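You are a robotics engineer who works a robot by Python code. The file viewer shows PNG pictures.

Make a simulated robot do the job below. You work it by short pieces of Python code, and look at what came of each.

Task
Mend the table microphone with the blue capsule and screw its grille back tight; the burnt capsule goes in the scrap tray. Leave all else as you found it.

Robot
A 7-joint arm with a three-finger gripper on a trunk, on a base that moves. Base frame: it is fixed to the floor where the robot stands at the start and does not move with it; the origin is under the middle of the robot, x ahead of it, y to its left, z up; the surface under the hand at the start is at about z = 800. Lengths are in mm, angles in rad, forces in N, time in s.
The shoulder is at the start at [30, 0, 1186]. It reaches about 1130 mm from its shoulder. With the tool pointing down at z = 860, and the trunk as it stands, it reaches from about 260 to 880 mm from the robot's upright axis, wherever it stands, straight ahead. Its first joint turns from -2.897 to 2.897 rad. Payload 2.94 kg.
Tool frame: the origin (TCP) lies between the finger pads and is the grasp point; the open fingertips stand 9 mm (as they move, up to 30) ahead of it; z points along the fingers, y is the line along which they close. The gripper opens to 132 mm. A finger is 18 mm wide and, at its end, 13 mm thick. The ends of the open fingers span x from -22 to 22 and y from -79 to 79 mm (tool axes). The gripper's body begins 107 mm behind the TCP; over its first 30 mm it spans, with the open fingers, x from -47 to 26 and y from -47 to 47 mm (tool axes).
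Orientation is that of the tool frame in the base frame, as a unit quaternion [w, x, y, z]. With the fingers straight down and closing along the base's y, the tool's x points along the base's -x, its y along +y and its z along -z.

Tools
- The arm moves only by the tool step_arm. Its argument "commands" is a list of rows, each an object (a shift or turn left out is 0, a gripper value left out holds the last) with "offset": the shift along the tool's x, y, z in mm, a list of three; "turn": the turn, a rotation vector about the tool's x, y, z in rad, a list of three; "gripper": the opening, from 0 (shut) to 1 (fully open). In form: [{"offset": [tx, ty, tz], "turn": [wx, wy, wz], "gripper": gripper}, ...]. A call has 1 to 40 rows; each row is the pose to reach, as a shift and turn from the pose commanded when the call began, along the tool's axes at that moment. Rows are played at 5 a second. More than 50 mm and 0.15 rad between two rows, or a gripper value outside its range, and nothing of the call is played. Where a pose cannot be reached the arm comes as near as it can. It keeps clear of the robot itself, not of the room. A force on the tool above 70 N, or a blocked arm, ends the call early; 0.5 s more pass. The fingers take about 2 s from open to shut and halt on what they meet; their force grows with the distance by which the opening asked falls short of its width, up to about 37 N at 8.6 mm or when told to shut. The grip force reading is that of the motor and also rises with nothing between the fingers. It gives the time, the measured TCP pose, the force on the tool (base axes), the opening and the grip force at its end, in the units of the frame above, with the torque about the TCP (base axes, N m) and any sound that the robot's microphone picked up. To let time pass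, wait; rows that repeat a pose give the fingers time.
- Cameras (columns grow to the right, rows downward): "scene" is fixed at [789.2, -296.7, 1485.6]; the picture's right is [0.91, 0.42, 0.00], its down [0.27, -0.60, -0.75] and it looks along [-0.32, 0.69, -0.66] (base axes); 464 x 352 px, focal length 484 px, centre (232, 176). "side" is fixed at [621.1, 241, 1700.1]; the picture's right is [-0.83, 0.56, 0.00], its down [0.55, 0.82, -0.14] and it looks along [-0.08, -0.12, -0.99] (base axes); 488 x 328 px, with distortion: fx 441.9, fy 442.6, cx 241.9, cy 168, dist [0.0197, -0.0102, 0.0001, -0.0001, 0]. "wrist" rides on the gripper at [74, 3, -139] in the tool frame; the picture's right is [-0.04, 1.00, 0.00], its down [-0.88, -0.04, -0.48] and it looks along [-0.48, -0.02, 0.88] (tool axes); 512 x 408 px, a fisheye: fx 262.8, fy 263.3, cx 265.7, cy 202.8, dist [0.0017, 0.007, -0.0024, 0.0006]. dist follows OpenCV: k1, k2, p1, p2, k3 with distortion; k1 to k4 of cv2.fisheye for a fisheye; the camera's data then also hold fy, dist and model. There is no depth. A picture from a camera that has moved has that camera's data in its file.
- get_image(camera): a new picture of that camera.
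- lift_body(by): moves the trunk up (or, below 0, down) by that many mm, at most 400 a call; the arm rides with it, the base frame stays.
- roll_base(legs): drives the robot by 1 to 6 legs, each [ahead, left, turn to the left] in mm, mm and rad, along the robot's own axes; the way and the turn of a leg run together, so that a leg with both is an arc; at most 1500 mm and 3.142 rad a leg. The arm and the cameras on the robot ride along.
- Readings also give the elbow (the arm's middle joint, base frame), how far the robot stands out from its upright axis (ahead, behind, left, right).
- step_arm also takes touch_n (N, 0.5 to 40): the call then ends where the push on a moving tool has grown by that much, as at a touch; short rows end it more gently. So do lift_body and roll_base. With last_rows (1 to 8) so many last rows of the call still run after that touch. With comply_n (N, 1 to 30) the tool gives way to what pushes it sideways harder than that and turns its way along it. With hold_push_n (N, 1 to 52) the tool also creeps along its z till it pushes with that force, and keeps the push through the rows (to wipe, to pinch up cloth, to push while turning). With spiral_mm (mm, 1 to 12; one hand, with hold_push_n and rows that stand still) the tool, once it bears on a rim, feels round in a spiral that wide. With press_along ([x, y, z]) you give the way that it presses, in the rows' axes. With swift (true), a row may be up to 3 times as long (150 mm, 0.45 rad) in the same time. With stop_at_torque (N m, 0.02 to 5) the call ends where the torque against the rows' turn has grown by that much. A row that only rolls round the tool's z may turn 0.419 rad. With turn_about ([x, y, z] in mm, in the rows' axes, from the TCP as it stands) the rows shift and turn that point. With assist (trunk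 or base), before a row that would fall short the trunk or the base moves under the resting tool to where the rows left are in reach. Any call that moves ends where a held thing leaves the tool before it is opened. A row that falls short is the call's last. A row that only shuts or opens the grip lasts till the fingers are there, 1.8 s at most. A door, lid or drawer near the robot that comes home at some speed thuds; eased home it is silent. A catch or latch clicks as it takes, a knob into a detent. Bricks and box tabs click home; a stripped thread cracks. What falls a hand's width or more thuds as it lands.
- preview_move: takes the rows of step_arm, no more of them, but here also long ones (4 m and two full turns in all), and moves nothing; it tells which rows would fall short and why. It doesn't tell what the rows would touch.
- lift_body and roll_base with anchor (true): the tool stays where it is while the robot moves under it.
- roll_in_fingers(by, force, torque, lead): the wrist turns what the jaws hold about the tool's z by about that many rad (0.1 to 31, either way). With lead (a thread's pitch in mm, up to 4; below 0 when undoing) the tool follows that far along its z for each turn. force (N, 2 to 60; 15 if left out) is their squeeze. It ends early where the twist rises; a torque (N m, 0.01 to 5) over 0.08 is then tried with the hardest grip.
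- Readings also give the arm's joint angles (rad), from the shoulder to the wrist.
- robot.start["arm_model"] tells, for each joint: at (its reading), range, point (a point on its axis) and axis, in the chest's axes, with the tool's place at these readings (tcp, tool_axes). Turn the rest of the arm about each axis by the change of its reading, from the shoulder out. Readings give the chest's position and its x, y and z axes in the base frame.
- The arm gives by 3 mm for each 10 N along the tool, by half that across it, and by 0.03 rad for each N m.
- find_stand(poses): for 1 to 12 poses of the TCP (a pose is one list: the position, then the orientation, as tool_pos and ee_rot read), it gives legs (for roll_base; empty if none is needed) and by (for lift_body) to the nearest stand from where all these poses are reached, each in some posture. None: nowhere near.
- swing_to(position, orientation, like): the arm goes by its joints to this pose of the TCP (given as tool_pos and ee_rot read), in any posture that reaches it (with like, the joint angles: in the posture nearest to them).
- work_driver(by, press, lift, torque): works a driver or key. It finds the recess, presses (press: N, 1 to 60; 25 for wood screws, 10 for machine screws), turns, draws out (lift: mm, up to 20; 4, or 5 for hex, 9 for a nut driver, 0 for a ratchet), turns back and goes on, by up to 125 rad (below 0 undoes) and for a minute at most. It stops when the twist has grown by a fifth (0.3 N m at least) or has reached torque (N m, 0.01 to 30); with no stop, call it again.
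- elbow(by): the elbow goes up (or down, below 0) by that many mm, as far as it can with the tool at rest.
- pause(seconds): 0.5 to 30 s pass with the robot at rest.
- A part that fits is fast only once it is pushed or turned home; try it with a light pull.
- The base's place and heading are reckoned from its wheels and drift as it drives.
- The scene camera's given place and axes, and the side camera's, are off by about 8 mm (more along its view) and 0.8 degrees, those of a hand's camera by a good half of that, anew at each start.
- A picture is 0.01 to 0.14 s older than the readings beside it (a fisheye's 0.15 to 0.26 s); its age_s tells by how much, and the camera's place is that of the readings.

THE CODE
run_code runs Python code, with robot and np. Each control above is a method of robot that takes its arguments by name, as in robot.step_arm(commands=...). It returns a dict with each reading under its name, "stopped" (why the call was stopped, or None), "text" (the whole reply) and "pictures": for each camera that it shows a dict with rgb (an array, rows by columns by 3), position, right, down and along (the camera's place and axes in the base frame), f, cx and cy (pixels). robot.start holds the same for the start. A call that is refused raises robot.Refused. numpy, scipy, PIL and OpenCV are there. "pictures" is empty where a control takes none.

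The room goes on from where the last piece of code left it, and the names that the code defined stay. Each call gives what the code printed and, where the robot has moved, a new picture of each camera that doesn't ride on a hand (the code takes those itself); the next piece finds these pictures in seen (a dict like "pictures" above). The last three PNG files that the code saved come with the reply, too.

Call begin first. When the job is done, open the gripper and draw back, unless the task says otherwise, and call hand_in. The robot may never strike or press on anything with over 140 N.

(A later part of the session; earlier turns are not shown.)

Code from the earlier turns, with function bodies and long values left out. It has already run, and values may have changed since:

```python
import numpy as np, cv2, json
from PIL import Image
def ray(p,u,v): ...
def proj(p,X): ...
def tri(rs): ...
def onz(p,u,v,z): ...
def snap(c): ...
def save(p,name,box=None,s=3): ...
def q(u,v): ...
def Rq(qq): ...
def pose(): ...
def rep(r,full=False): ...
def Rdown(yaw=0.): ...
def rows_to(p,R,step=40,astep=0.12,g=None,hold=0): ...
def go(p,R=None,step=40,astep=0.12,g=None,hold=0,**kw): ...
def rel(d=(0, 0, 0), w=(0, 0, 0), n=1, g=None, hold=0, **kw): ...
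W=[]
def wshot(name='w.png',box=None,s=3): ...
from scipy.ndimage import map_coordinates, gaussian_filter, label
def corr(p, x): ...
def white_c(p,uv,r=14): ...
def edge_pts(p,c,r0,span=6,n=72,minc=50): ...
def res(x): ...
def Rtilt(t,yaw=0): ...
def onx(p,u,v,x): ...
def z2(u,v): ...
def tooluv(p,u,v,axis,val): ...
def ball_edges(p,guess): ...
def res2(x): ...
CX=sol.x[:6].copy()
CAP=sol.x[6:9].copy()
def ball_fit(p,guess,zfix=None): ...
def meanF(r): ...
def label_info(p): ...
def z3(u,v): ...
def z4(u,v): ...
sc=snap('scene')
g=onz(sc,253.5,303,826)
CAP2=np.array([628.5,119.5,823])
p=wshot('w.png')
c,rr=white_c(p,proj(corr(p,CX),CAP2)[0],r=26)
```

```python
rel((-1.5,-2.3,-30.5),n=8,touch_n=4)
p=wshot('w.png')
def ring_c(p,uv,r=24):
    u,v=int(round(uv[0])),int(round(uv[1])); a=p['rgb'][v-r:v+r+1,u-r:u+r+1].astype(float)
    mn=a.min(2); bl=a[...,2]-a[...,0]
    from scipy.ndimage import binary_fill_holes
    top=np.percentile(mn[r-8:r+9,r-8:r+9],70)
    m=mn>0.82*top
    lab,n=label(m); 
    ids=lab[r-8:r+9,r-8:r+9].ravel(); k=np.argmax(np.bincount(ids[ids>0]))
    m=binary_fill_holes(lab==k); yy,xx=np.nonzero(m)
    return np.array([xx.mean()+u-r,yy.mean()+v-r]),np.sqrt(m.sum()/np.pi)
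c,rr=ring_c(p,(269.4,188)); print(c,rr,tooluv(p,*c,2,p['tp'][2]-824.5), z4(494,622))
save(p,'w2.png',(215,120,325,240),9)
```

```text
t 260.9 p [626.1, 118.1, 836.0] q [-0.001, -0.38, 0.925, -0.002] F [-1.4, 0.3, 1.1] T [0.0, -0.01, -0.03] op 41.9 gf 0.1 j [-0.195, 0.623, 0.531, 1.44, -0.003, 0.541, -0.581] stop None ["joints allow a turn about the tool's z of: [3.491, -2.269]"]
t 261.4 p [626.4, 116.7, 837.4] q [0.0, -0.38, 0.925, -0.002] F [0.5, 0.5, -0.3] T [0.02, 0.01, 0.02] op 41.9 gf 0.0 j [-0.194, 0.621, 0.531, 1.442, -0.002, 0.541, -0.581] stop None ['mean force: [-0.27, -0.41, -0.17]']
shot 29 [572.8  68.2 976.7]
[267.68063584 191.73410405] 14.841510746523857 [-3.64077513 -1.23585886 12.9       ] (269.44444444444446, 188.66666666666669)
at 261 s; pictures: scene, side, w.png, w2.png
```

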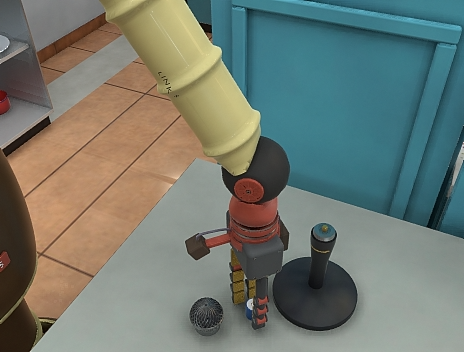

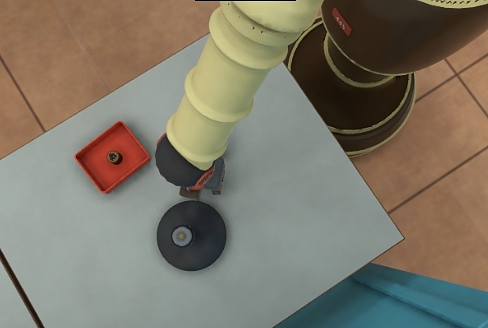

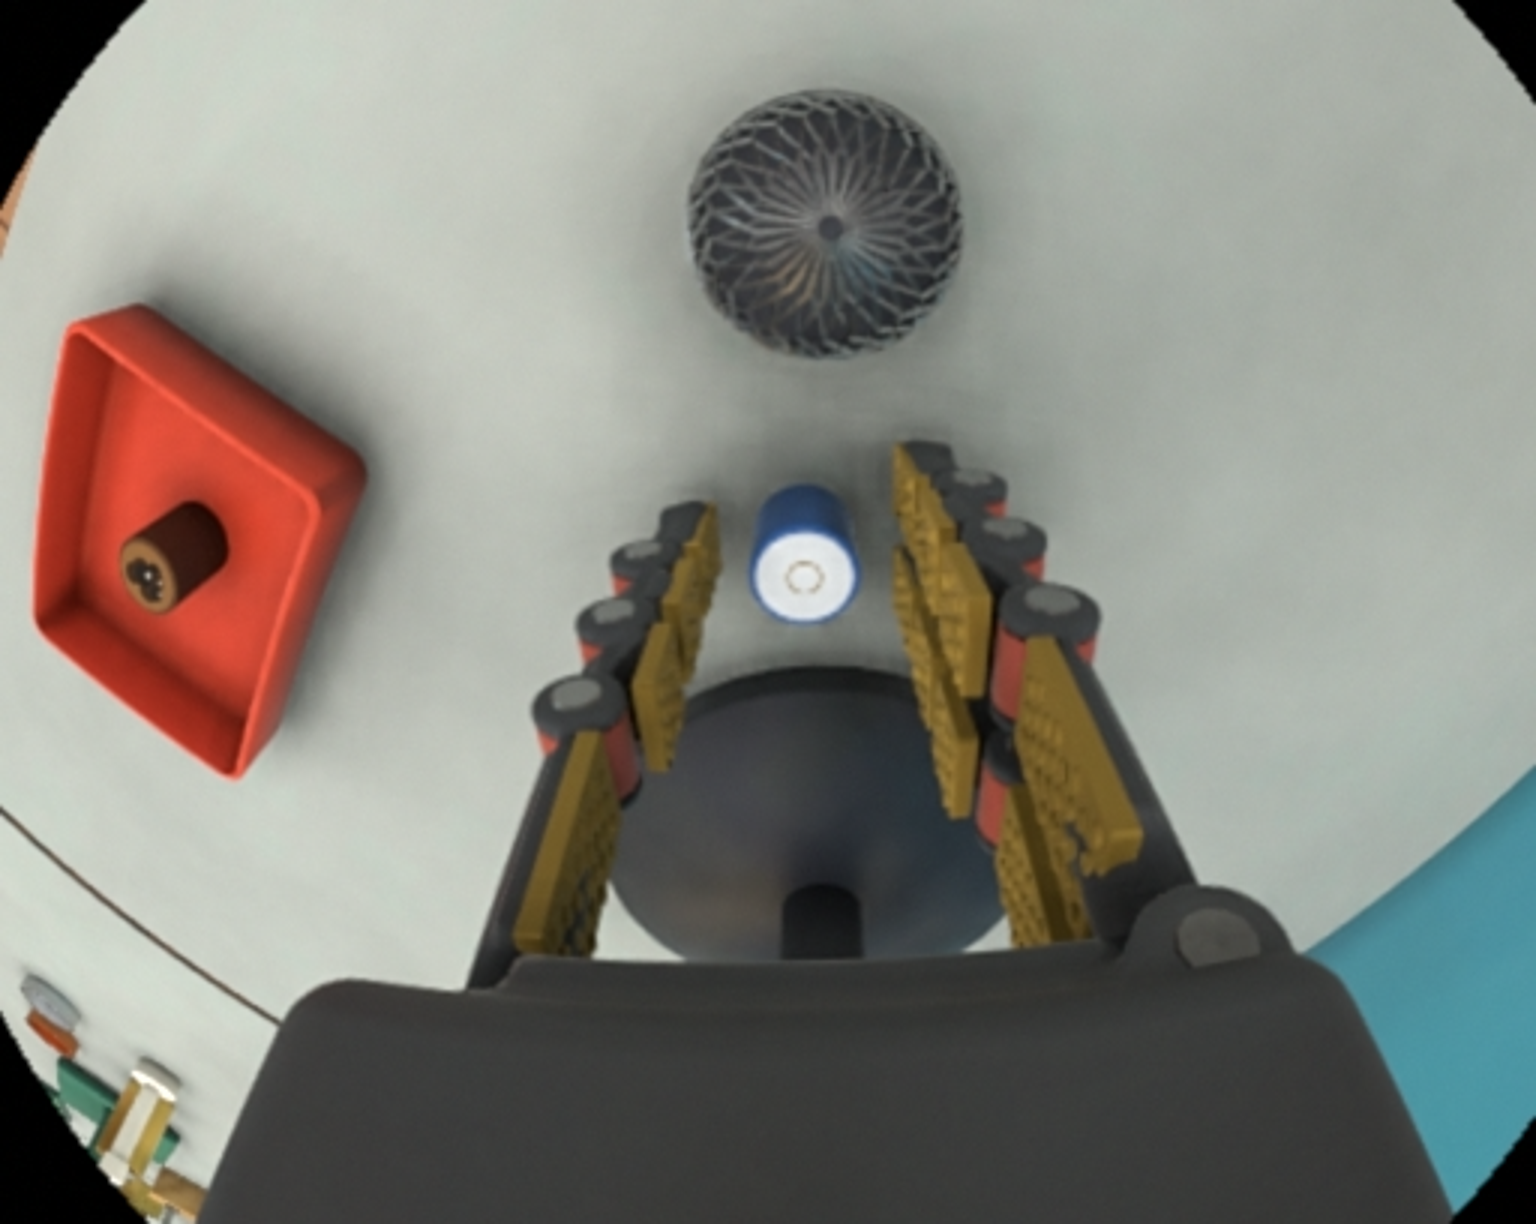

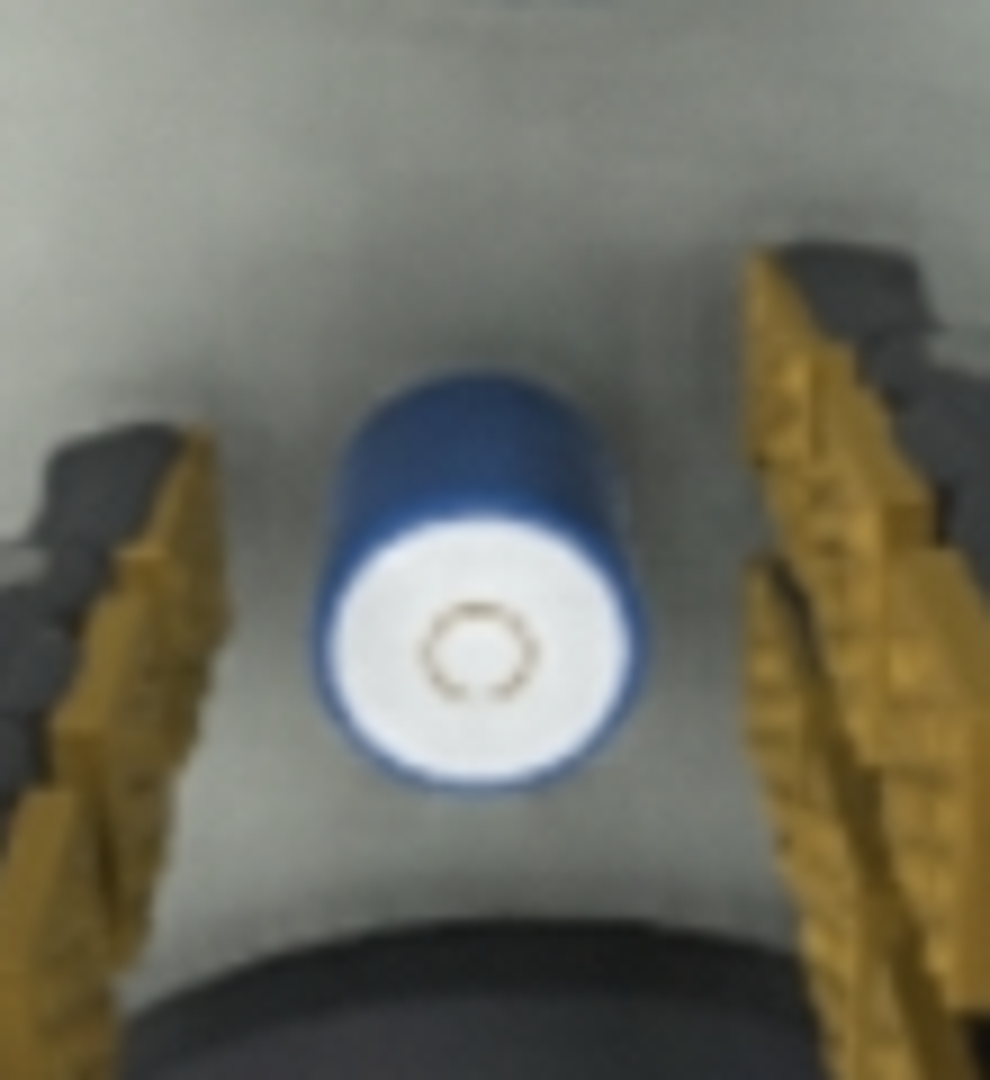

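```python
d=pose()[1].apply([-2.8,-1.0,1.0]); rel(d,g=32/132,hold=2)
p=wshot('w.png'); c,rr=ring_c(p,(269.4,188)); print(c,rr,tooluv(p,*c,2,p['tp'][2]-824.5))
if abs(c[1]-188.7)>1.5:
    d=pose()[1].apply([-(c[1]-188.7)*0.7,0,0]); rel(d,hold=2)
    p=wshot('w.png'); c,rr=ring_c(p,(269.4,188)); print(c,rr)
rel(g=25/132,hold=2)
rel(g=17/132,hold=4)
rel((0,0,30),n=5)
p=wshot('w.png'); c,rr=ring_c(p,(269.4,188)); print(c,rr)
save(p,'w2.png',(215,120,325,240),9)
```

```text
t 262.0 p [629.6, 119.4, 835.7] q [-0.001, -0.38, 0.925, -0.002] F [0.0, 0.4, 0.8] T [-0.01, -0.01, 0.02] op 32.1 gf 0.0 j [-0.197, 0.63, 0.527, 1.433, -0.003, 0.548, -0.578] stop None ['mean force: [0.23, 0.49, 0.36]', "joints allow a turn about the tool's z of: [3.491, -2.269]"]
t 262.5 p [629.5, 119.3, 835.8] q [-0.001, -0.38, 0.925, -0.002] F [1.4, 0.4, -0.2] T [-0.03, -0.02, -0.01] op 32.1 gf 0.0 j [-0.197, 0.63, 0.527, 1.433, -0.003, 0.546, -0.578] stop None ['mean force: [-0.38, 0.43, -0.17]']
shot 30 [575.8  70.7 974.9]
[268.00417827 188.7729805 ] 15.117754405994354 [ 0.02338014 -0.61187115 11.3       ]
t 263.7 p [629.6, 119.7, 835.9] q [-0.002, -0.38, 0.925, -0.002] F [1.1, 0.1, 0.6] T [0.0, -0.01, 0.0] op 25.2 gf 0.1 j [-0.197, 0.63, 0.527, 1.431, -0.005, 0.55, -0.576] stop None ['mean force: [0.18, -0.11, 0.19]', "joints allow a turn about the tool's z of: [3.491, -2.269]"]
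t 265.5 p [630.1, 119.3, 836.1] q [-0.002, -0.379, 0.925, -0.002] F [-0.1, -0.7, 0.2] T [0.01, 0.01, 0.02] op 24.0 gf 22.1 j [-0.197, 0.632, 0.525, 1.429, -0.007, 0.552, -0.574] stop None ['mean force: [0.02, -0.04, 0.01]', "joints allow a turn about the tool's z of: [3.491, -2.269]"]
t 266.9 p [630.8, 118.0, 867.2] q [-0.001, -0.379, 0.925, -0.003] F [0.1, -0.2, -0.3] T [0.0, -0.01, -0.01] op 24.0 gf 22.5 j [-0.195, 0.579, 0.511, 1.456, -0.007, 0.592, -0.578] stop None ["joints allow a turn about the tool's z of: [3.491, -2.269]"]
t 267.4 p [630.6, 119.4, 866.3] q [-0.002, -0.379, 0.925, -0.002] F [0.0, -0.4, -0.2] T [-0.01, -0.01, -0.01] op 24.0 gf 22.2 j [-0.195, 0.581, 0.511, 1.454, -0.007, 0.592, -0.578] stop None ['mean force: [0.1, 0.2, -0.05]']
shot 31 [ 574.1   70.2 1006. ]
[269.10653409 188.11221591] 14.96964127403822
at 267 s; pictures: scene, side, w.png, w2.png
```

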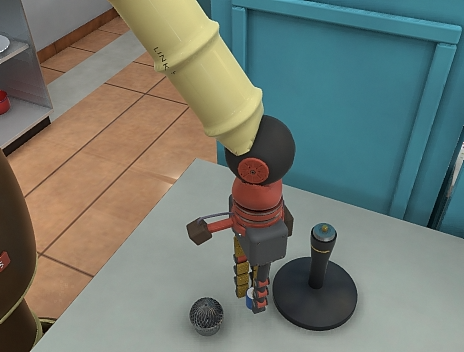

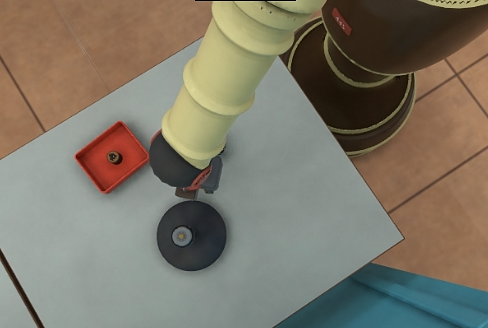

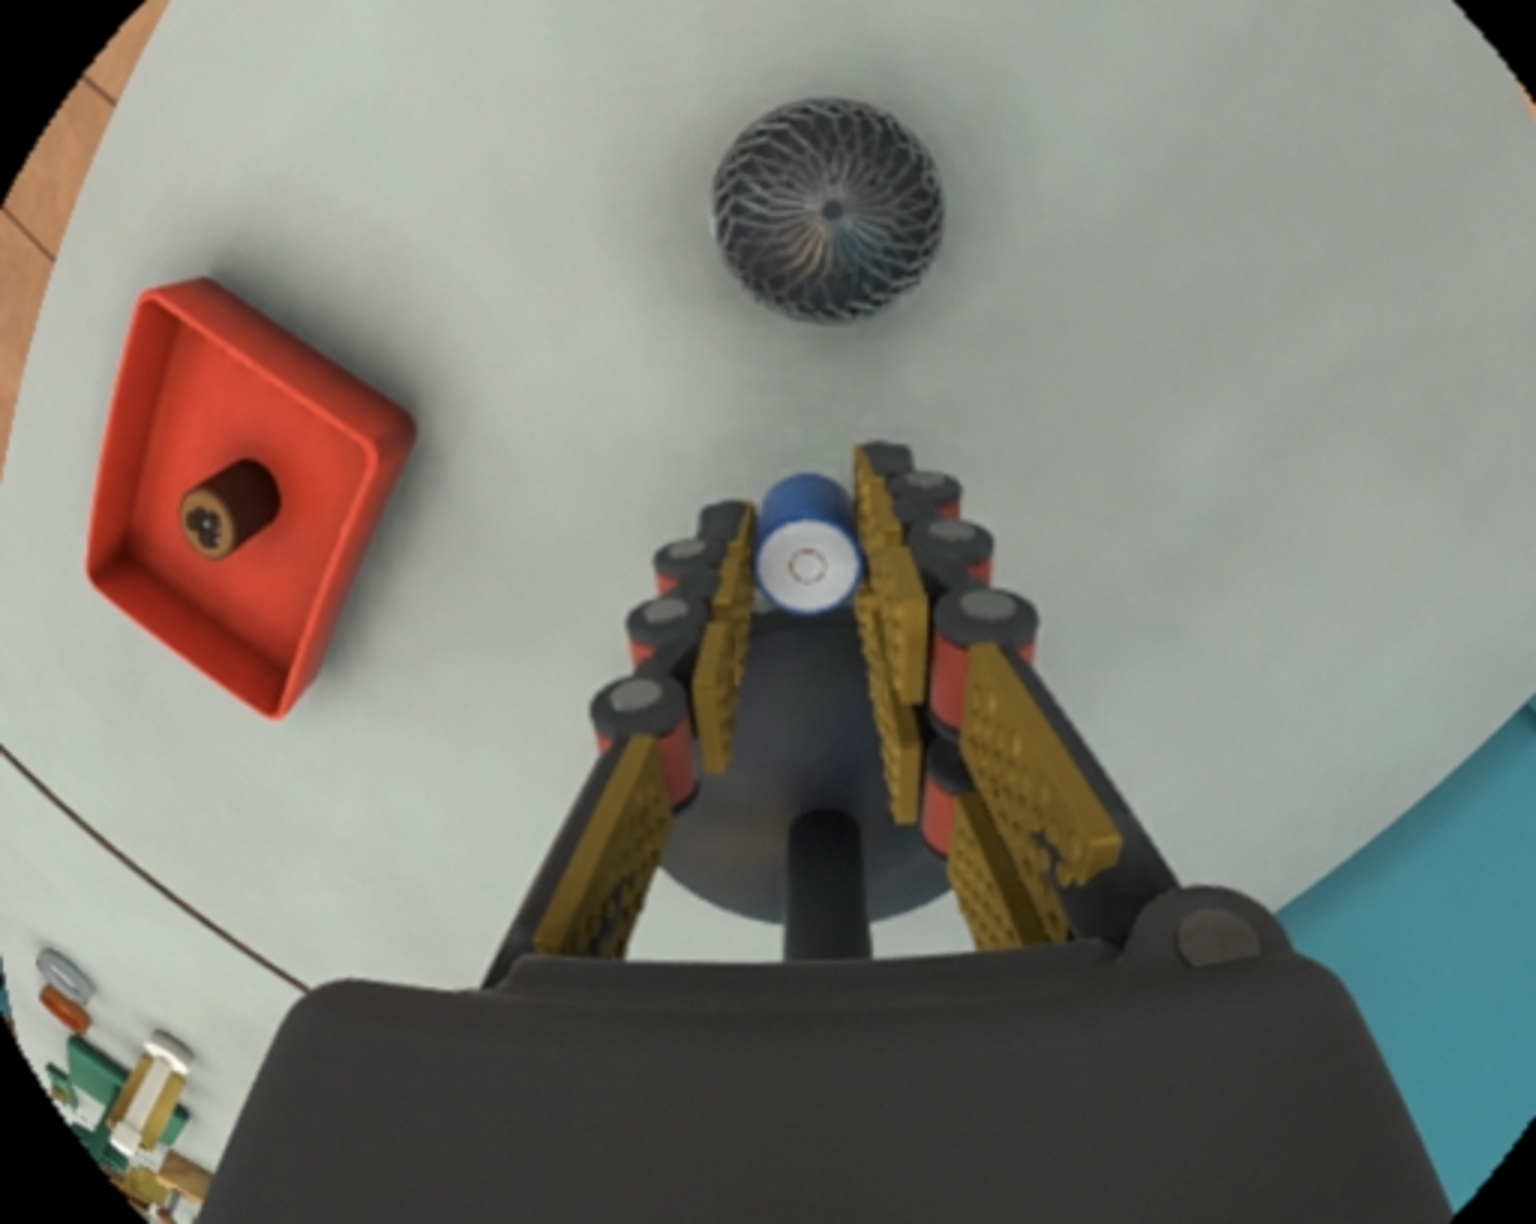

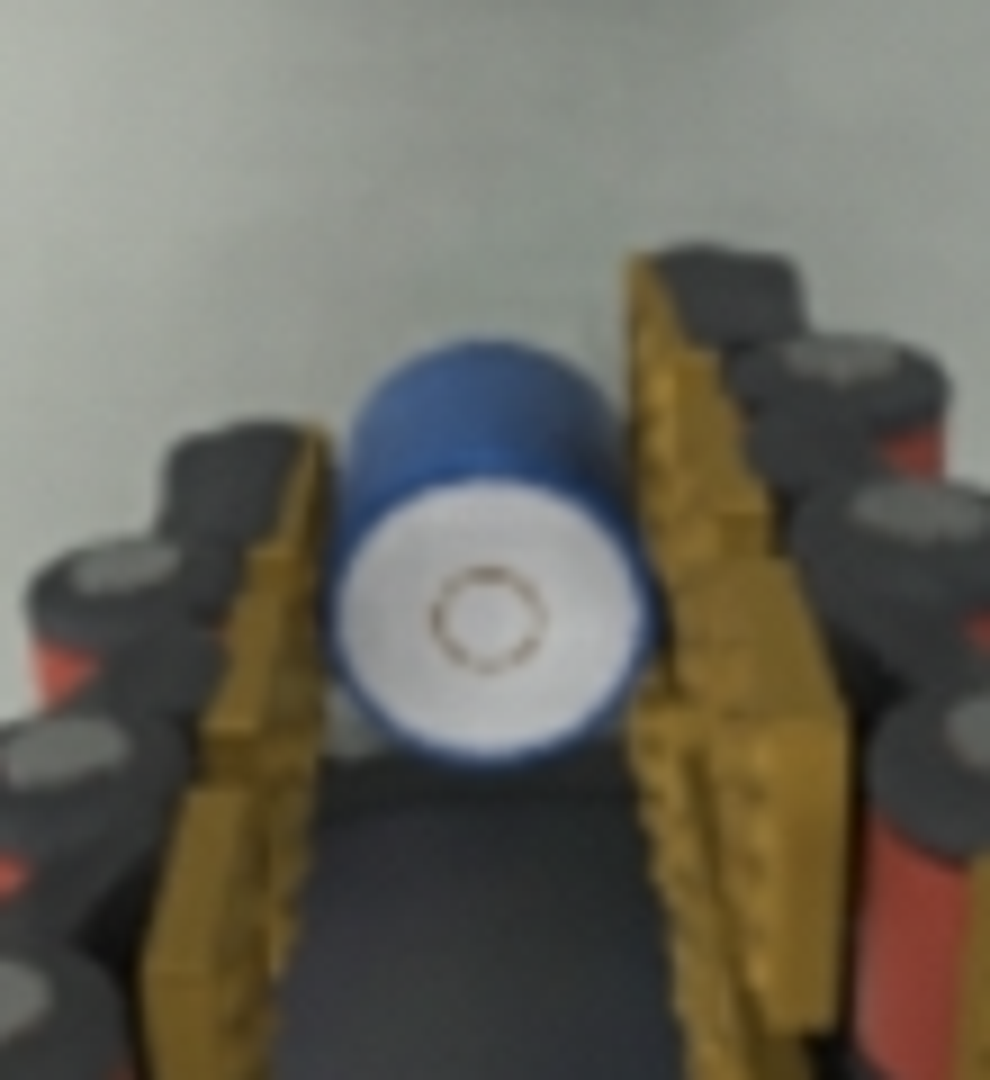

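```python
go([630,119,1035],Rdown(0.78))
go([706.7,196.4,1035],Rdown(0),step=25)
go([706.7,196.4,1008],Rdown(0),step=8,hold=2,touch_n=4)
def overlay(p,name,circles,box=(215,110,325,230),s=9):
    im=Image.fromarray(p['rgb']).crop(box); im=np.array(im.resize((im.width*s,im.height*s),Image.BICUBIC))
    pc=corr(p,CX)
    for C,r,col in circles:
        a=np.linspace(0,2*np.pi,40,endpoint=False); X=np.c_[C[0]+r*np.cos(a),C[1]+r*np.sin(a),np.full(40,C[2])]
        for u,v in proj(pc,X): cv2.circle(im,(int((u-box[0]+.5)*s),int((v-box[1]+.5)*s)),2,col,-1)
    Image.fromarray(im).save(name)
def axis_circles(p):
    t=p['tp']; z=p['tR'].apply([0,0,1.])
    def at(h): return t+z*(h-t[2])/z[2]
    return [(at(955.5),15.7,(255,0,0)),(at(948.5),18,(0,255,0)),(at(810),72,(255,255,0))]
p=wshot('w.png')
overlay(p,'w2.png',axis_circles(p)); overlay(W[22],'w3.png',axis_circles(W[22]))
```

```text
t 268.9 p [629.1, 117.1, 1036.6] q [0.001, -0.379, 0.925, 0.003] F [1.0, -0.9, -0.6] T [0.0, 0.0, 0.01] op 24.0 gf 21.9 j [-0.19, 0.361, 0.407, 1.513, 0.009, 0.855, -0.593] stop None ["joints allow a turn about the tool's z of: [3.491, -2.269]"]
t 270.8 p [706.1, 196.4, 1034.2] q [0.001, -0.002, 1.0, -0.002] F [-0.1, -0.2, -0.2] T [0.02, 0.02, 0.0] op 24.0 gf 22.0 j [-0.283, 0.592, 0.316, 1.237, -0.003, 0.99, 0.279] stop None ["joints allow a turn about the tool's z of: [2.618, -3.142]"]
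t 272.6 p [706.8, 198.2, 1005.8] q [-0.002, 0.001, 1.0, 0.002] F [0.6, -0.3, -0.7] T [-0.01, -0.03, 0.01] op 24.0 gf 22.2 j [-0.281, 0.62, 0.332, 1.232, 0.005, 0.955, 0.281] stop None ['mean force: [0.08, 0.29, -0.84]', "joints allow a turn about the tool's z of: [2.618, -3.142]"]
t 273.1 p [707.2, 198.2, 1005.6] q [-0.002, 0.001, 1.0, 0.002] F [0.8, -0.3, -0.5] T [0.03, 0.01, 0.01] op 24.0 gf 21.9 j [-0.281, 0.62, 0.33, 1.23, 0.005, 0.956, 0.281] stop None ['mean force: [0.25, -0.03, -0.54]']
shot 32 [ 633.7  201.4 1147.1]
at 273 s; pictures: scene, side, w.png, w2.png, w3.png
```

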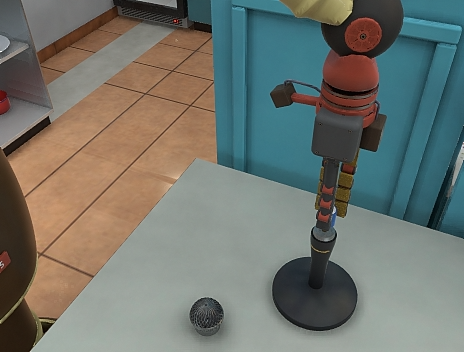

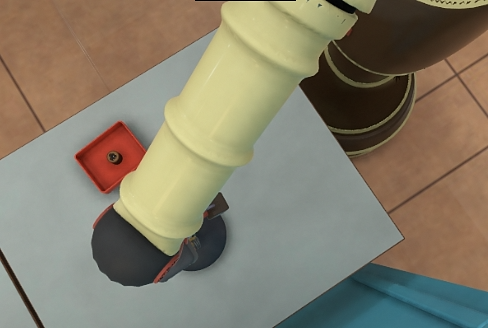

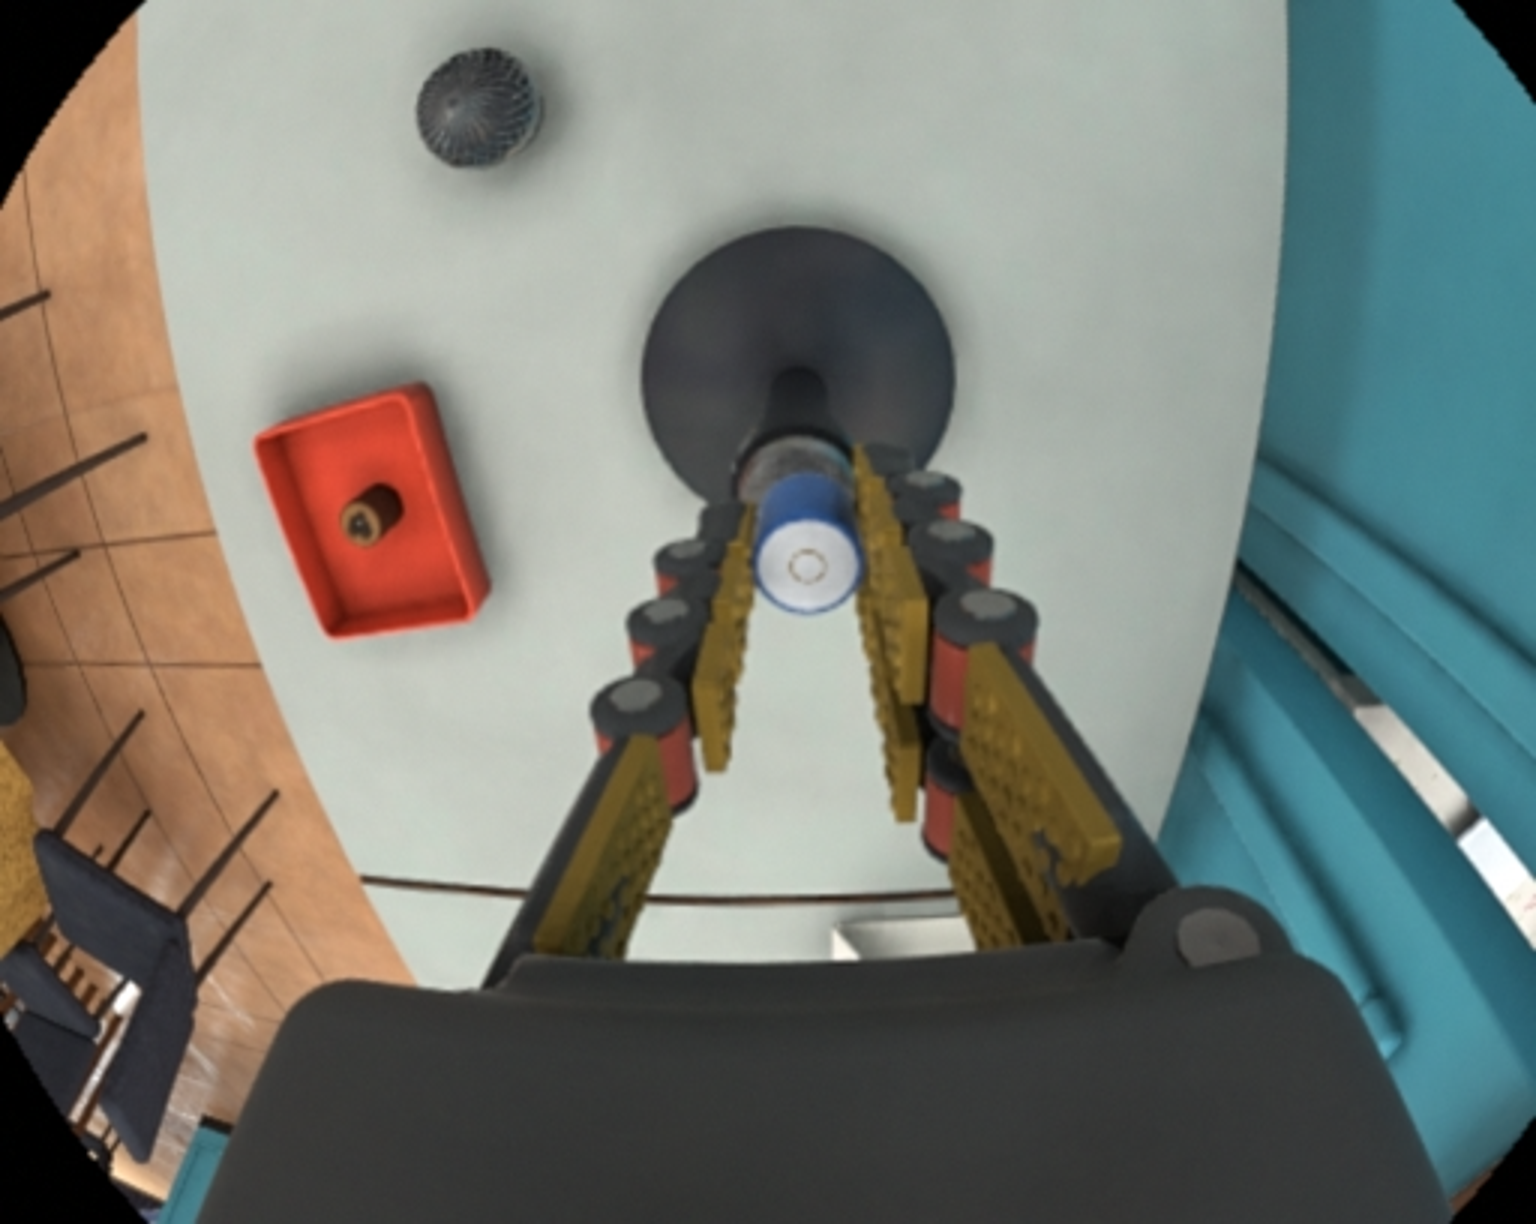

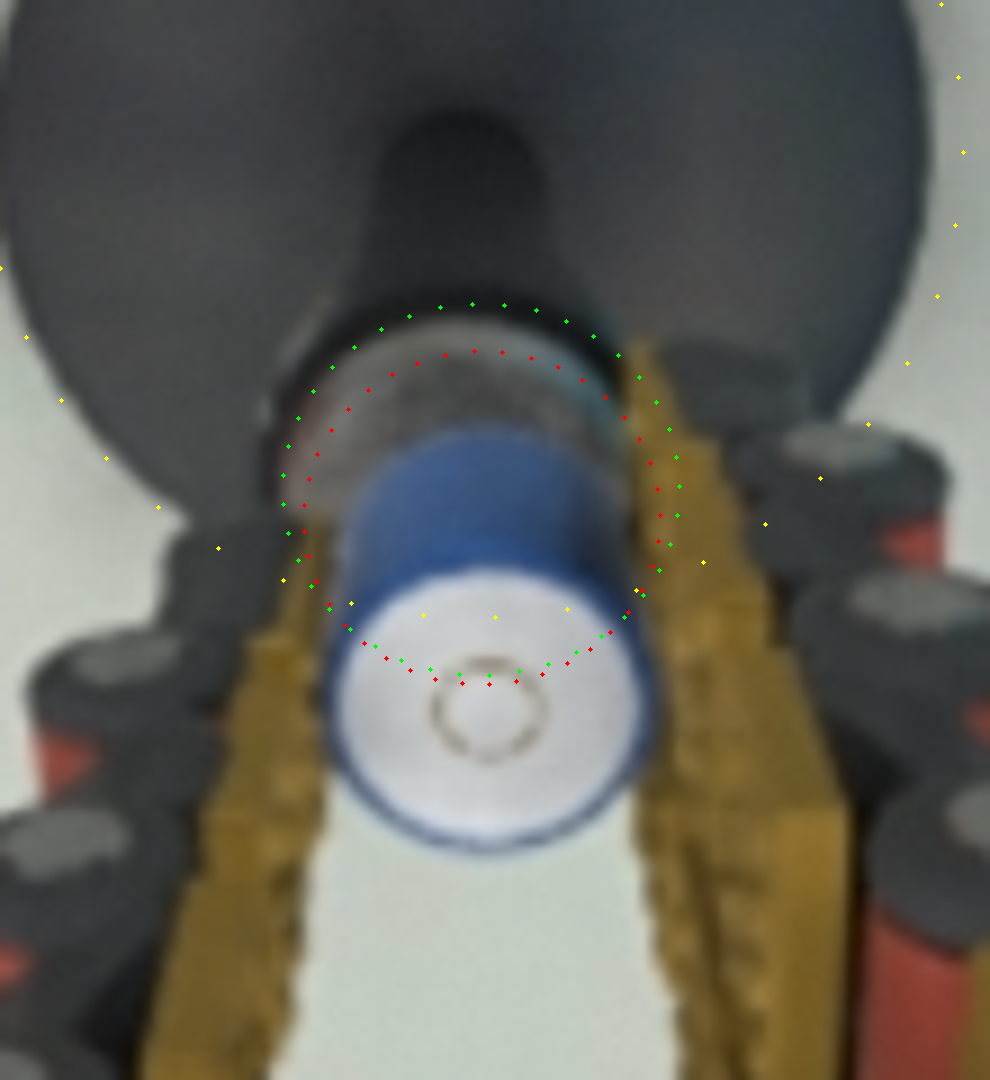

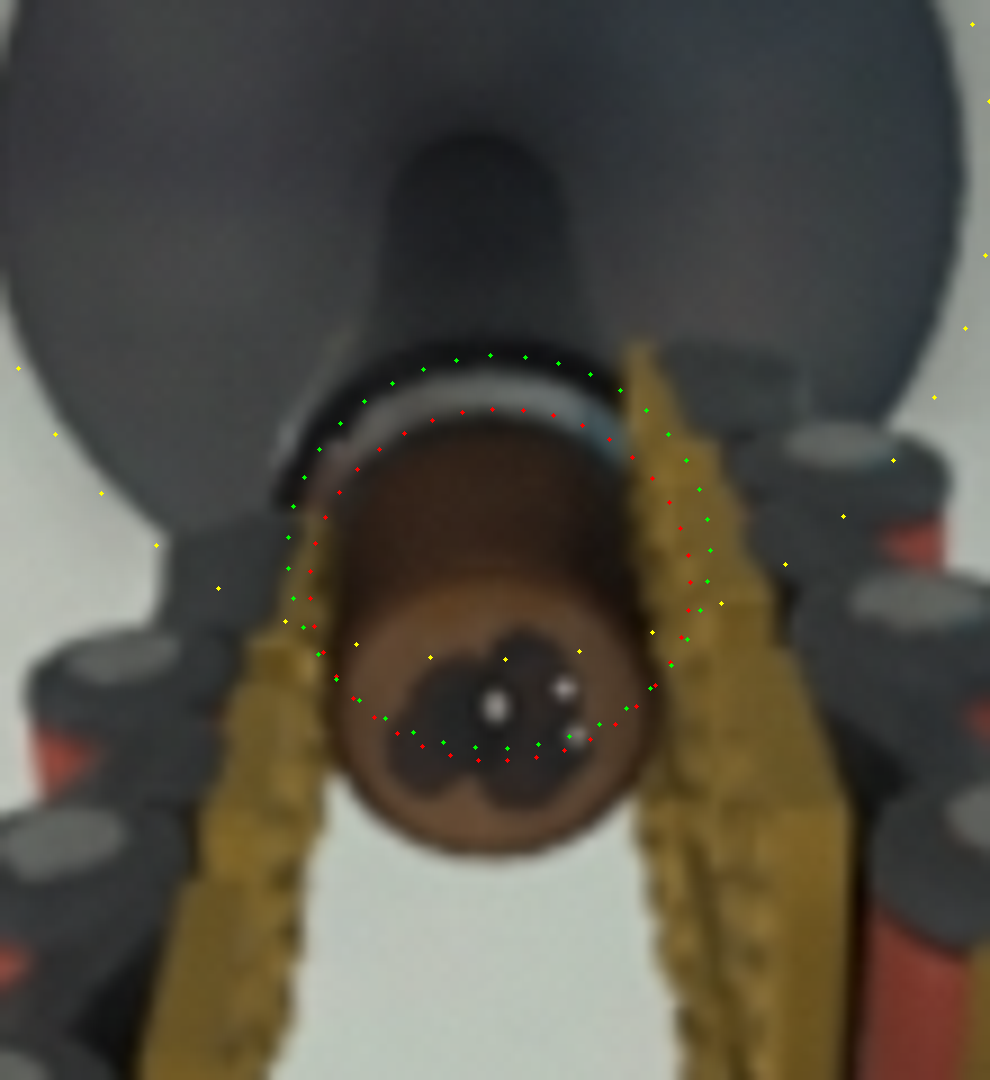

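```python
rel((0,-0.8,0),hold=2)
rel((0,0,-15),n=25,touch_n=3)
p=wshot('w.png'); overlay(p,'w2.png',axis_circles(p))
```

```text
t 273.7 p [707.3, 196.3, 1006.8] q [-0.002, 0.001, 1.0, 0.002] F [0.1, 0.3, 0.1] T [0.01, 0.0, -0.01] op 24.0 gf 22.5 j [-0.281, 0.62, 0.332, 1.232, 0.005, 0.953, 0.281] stop None ['mean force: [-0.25, 0.01, -0.46]', "joints allow a turn about the tool's z of: [2.618, -3.142]"]
t 277.7 p [707.0, 196.8, 998.5] q [-0.002, 0.001, 1.0, 0.001] F [-0.1, -2.3, -1.9] T [-0.07, 0.01, -0.01] op 24.0 gf 21.9 j [-0.281, 0.63, 0.337, 1.23, 0.002, 0.942, 0.281] stop stopped in row 17: the force on the tool changed by as much as was asked; the commanded pose now lies on the row's line, as far along as the tool got ["joints allow a turn about the tool's z of: [2.618, -3.142]", "stopped in row 17: the force on the tool changed by as much as was asked; the commanded pose now lies on the row's line, as far along as the tool got"]
t 278.2 p [707.0, 196.8, 998.6] q [-0.002, 0.001, 1.0, 0.001] F [-0.6, -1.0, -1.5] T [-0.08, 0.04, -0.02] op 24.0 gf 22.2 j [-0.281, 0.63, 0.337, 1.229, 0.002, 0.944, 0.283] stop None ['mean force: [-0.51, -2.65, -1.44]']
shot 33 [ 633.9  200.4 1138.6]
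at 278 s; pictures: scene, side, w.png, w2.png
```

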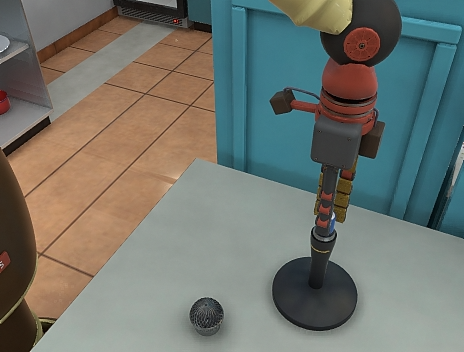

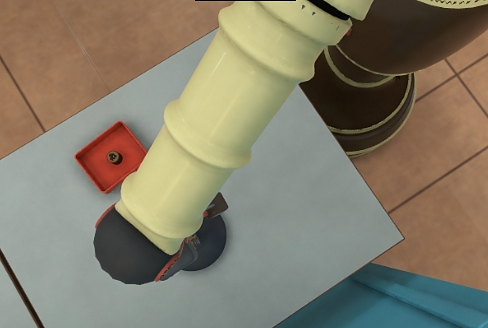

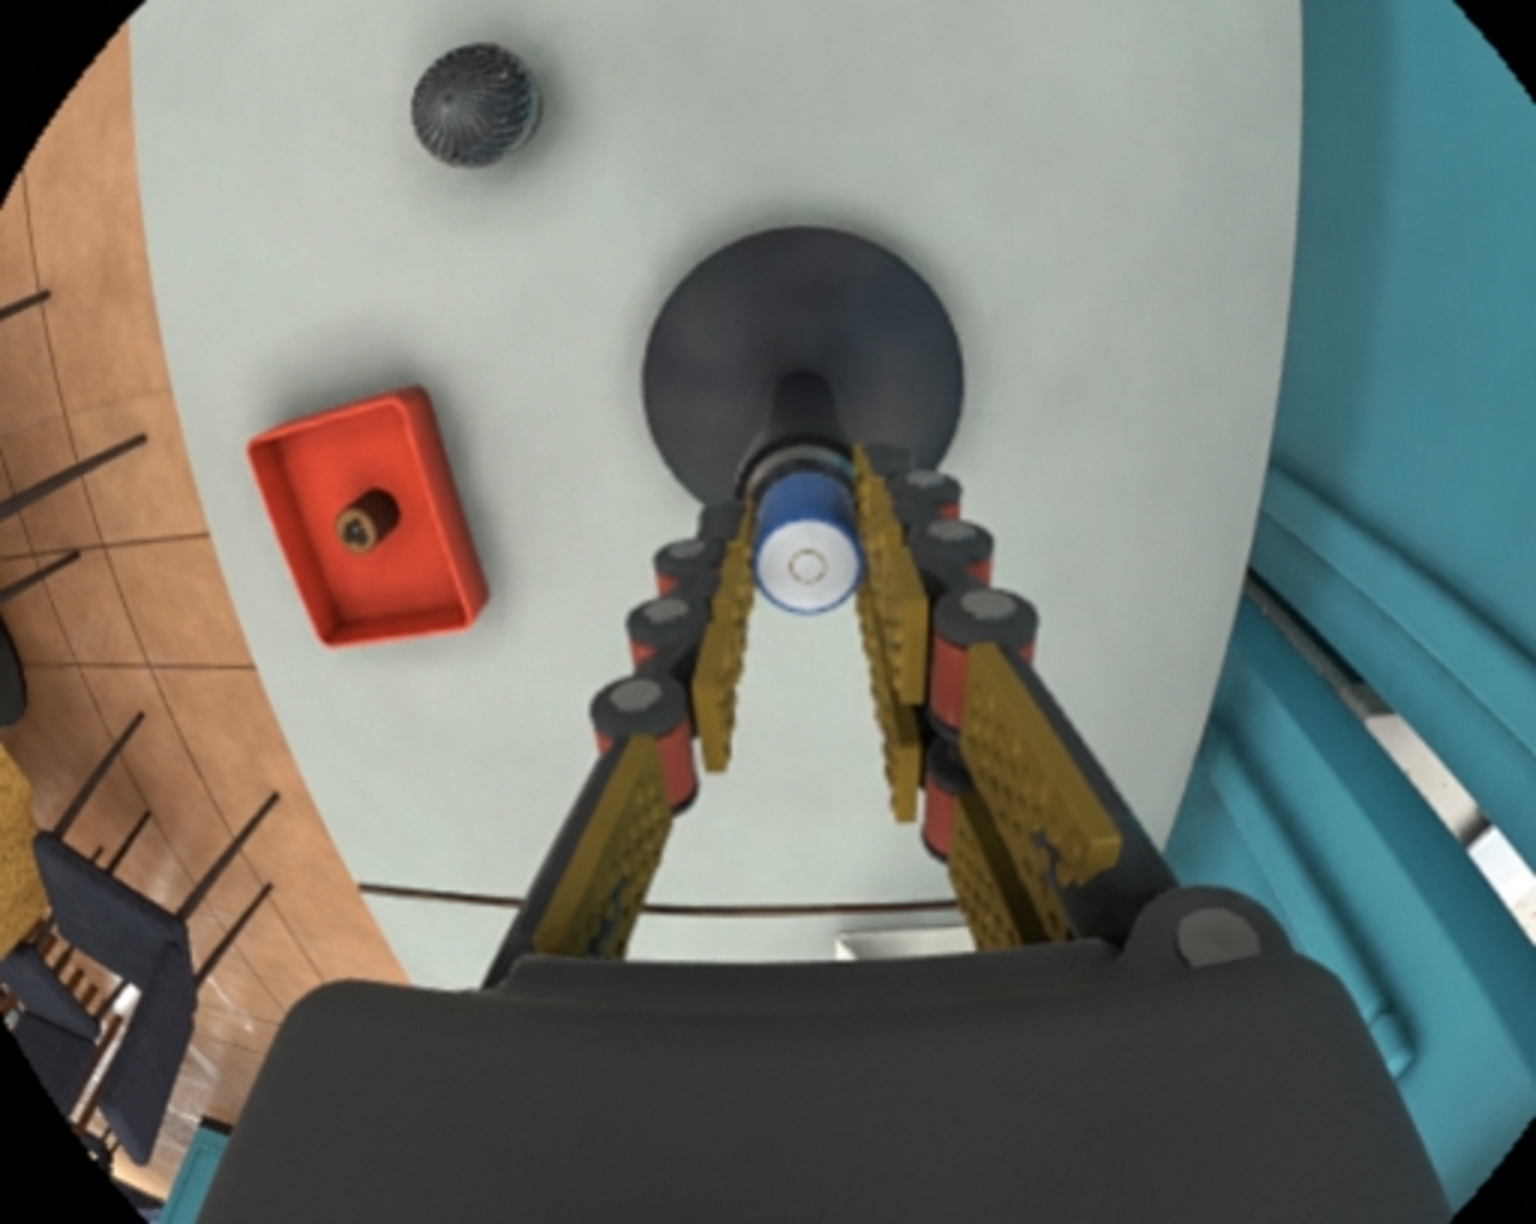

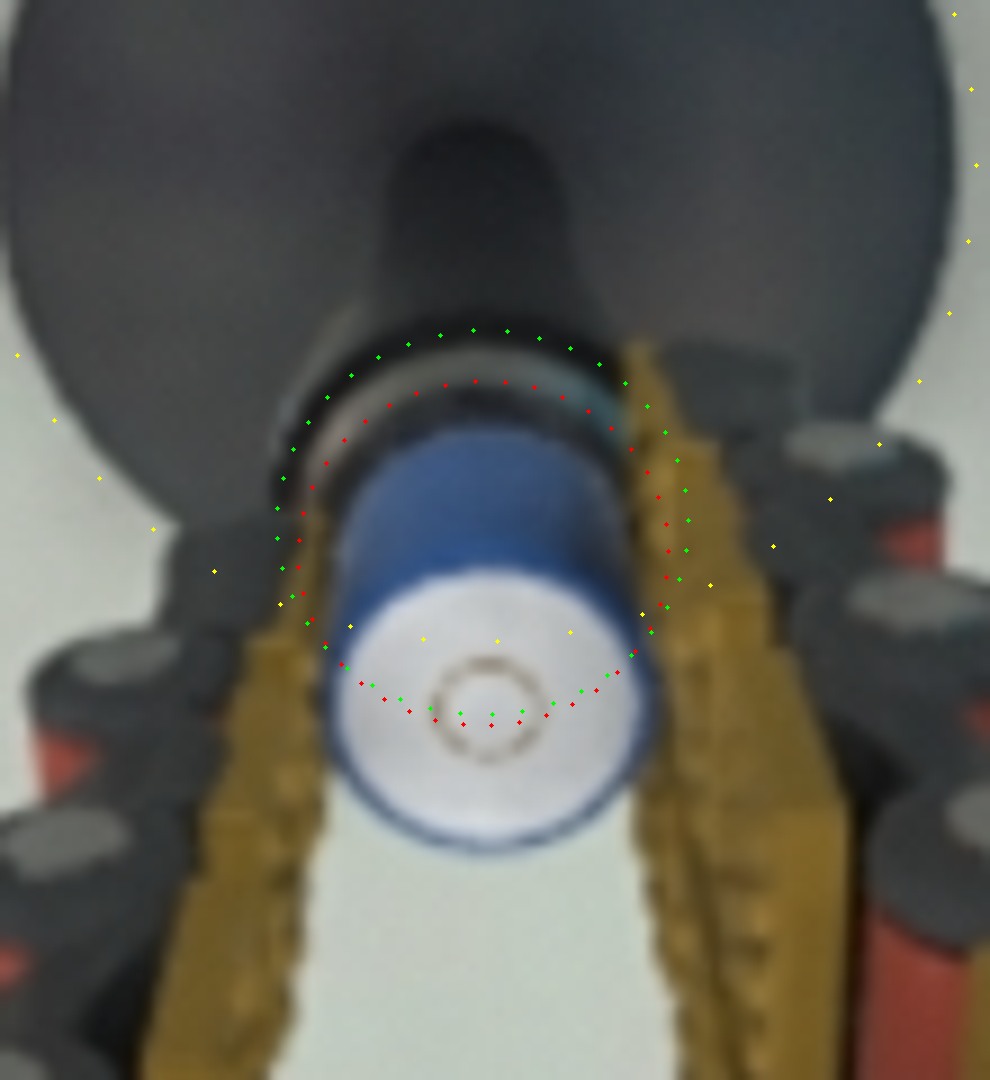

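```python
rel((0,-0.5,0),hold=3)
for i in range(12):
    r=rel((0,0,-1.0),hold=3)
    F=meanF(r)
    if 'heard' in r['text'] or F[2]>12 or np.hypot(F[0],F[1])>6: break
p=wshot('w.png'); overlay(p,'w2.png',axis_circles(p))
```

```text
t 279.0 p [707.0, 196.8, 998.7] q [-0.002, 0.001, 1.0, 0.001] F [-0.9, -2.6, -1.8] T [-0.11, 0.02, 0.0] op 24.0 gf 21.7 j [-0.281, 0.63, 0.335, 1.229, 0.002, 0.944, 0.283] stop None ['mean force: [-0.93, -2.49, -1.01]', "joints allow a turn about the tool's z of: [2.618, -3.142]"]
t 279.9 p [707.0, 196.9, 998.7] q [-0.002, 0.001, 1.0, 0.001] F [-1.0, -3.0, -0.1] T [-0.14, 0.08, 0.0] op 24.0 gf 22.0 j [-0.281, 0.632, 0.335, 1.229, 0.002, 0.946, 0.283] stop None ['mean force: [-1.18, -2.6, -0.6]', "joints allow a turn about the tool's z of: [2.618, -3.142]"]
t 280.8 p [708.4, 196.1, 996.1] q [-0.002, 0.001, 1.0, 0.001] F [-0.9, -3.3, -0.1] T [-0.1, 0.05, 0.0] op 24.0 gf 22.3 j [-0.281, 0.634, 0.337, 1.227, 0.002, 0.944, 0.283] stop None ['mean force: [-1.51, -3.3, 1.09]', "joints allow a turn about the tool's z of: [2.618, -3.142]"]
t 281.7 p [708.4, 196.1, 996.0] q [-0.002, 0.001, 1.0, 0.001] F [-2.1, -2.3, 1.1] T [-0.14, 0.05, 0.0] op 24.0 gf 22.0 j [-0.281, 0.634, 0.337, 1.227, 0.002, 0.944, 0.283] stop None ['mean force: [-1.46, -3.01, 0.32]', "joints allow a turn about the tool's z of: [2.618, -3.142]"]
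t 282.6 p [706.8, 196.4, 996.0] q [-0.001, 0.001, 1.0, 0.001] F [0.5, -2.3, 0.5] T [-0.04, -0.06, 0.01] op 24.0 gf 22.0 j [-0.281, 0.63, 0.339, 1.232, 0.002, 0.937, 0.281] stop None ['mean force: [0.33, -2.12, 0.32]', "joints allow a turn about the tool's z of: [2.618, -3.142]"]
t 283.5 p [707.1, 196.8, 994.6] q [-0.002, 0.001, 1.0, 0.001] F [-0.5, -1.8, -0.5] T [-0.08, 0.01, -0.03] op 24.0 gf 21.8 j [-0.281, 0.634, 0.339, 1.229, 0.002, 0.939, 0.283] stop None ['mean force: [-0.41, -2.37, 0.4]', "joints allow a turn about the tool's z of: [2.618, -3.142]"]
t 284.4 p [707.9, 196.9, 992.8] q [-0.001, 0.001, 1.0, -0.002] F [-1.0, -3.6, -0.2] T [-0.21, 0.01, 0.02] op 24.0 gf 22.1 j [-0.283, 0.635, 0.339, 1.229, -0.005, 0.937, 0.288] stop None ['mean force: [0.09, -2.81, 0.79]', "joints allow a turn about the tool's z of: [2.618, -3.142]", 'heard: snap']
t 284.9 p [707.9, 196.9, 992.8] q [-0.001, 0.001, 1.0, -0.002] F [-0.5, -3.5, 0.6] T [-0.22, 0.0, -0.03] op 24.0 gf 21.5 j [-0.283, 0.635, 0.339, 1.227, -0.005, 0.937, 0.288] stop None ['mean force: [-0.49, -3.67, 0.58]']
shot 34 [ 634.1  200.6 1133.4]
at 285 s; pictures: scene, side, w.png, w2.png
```

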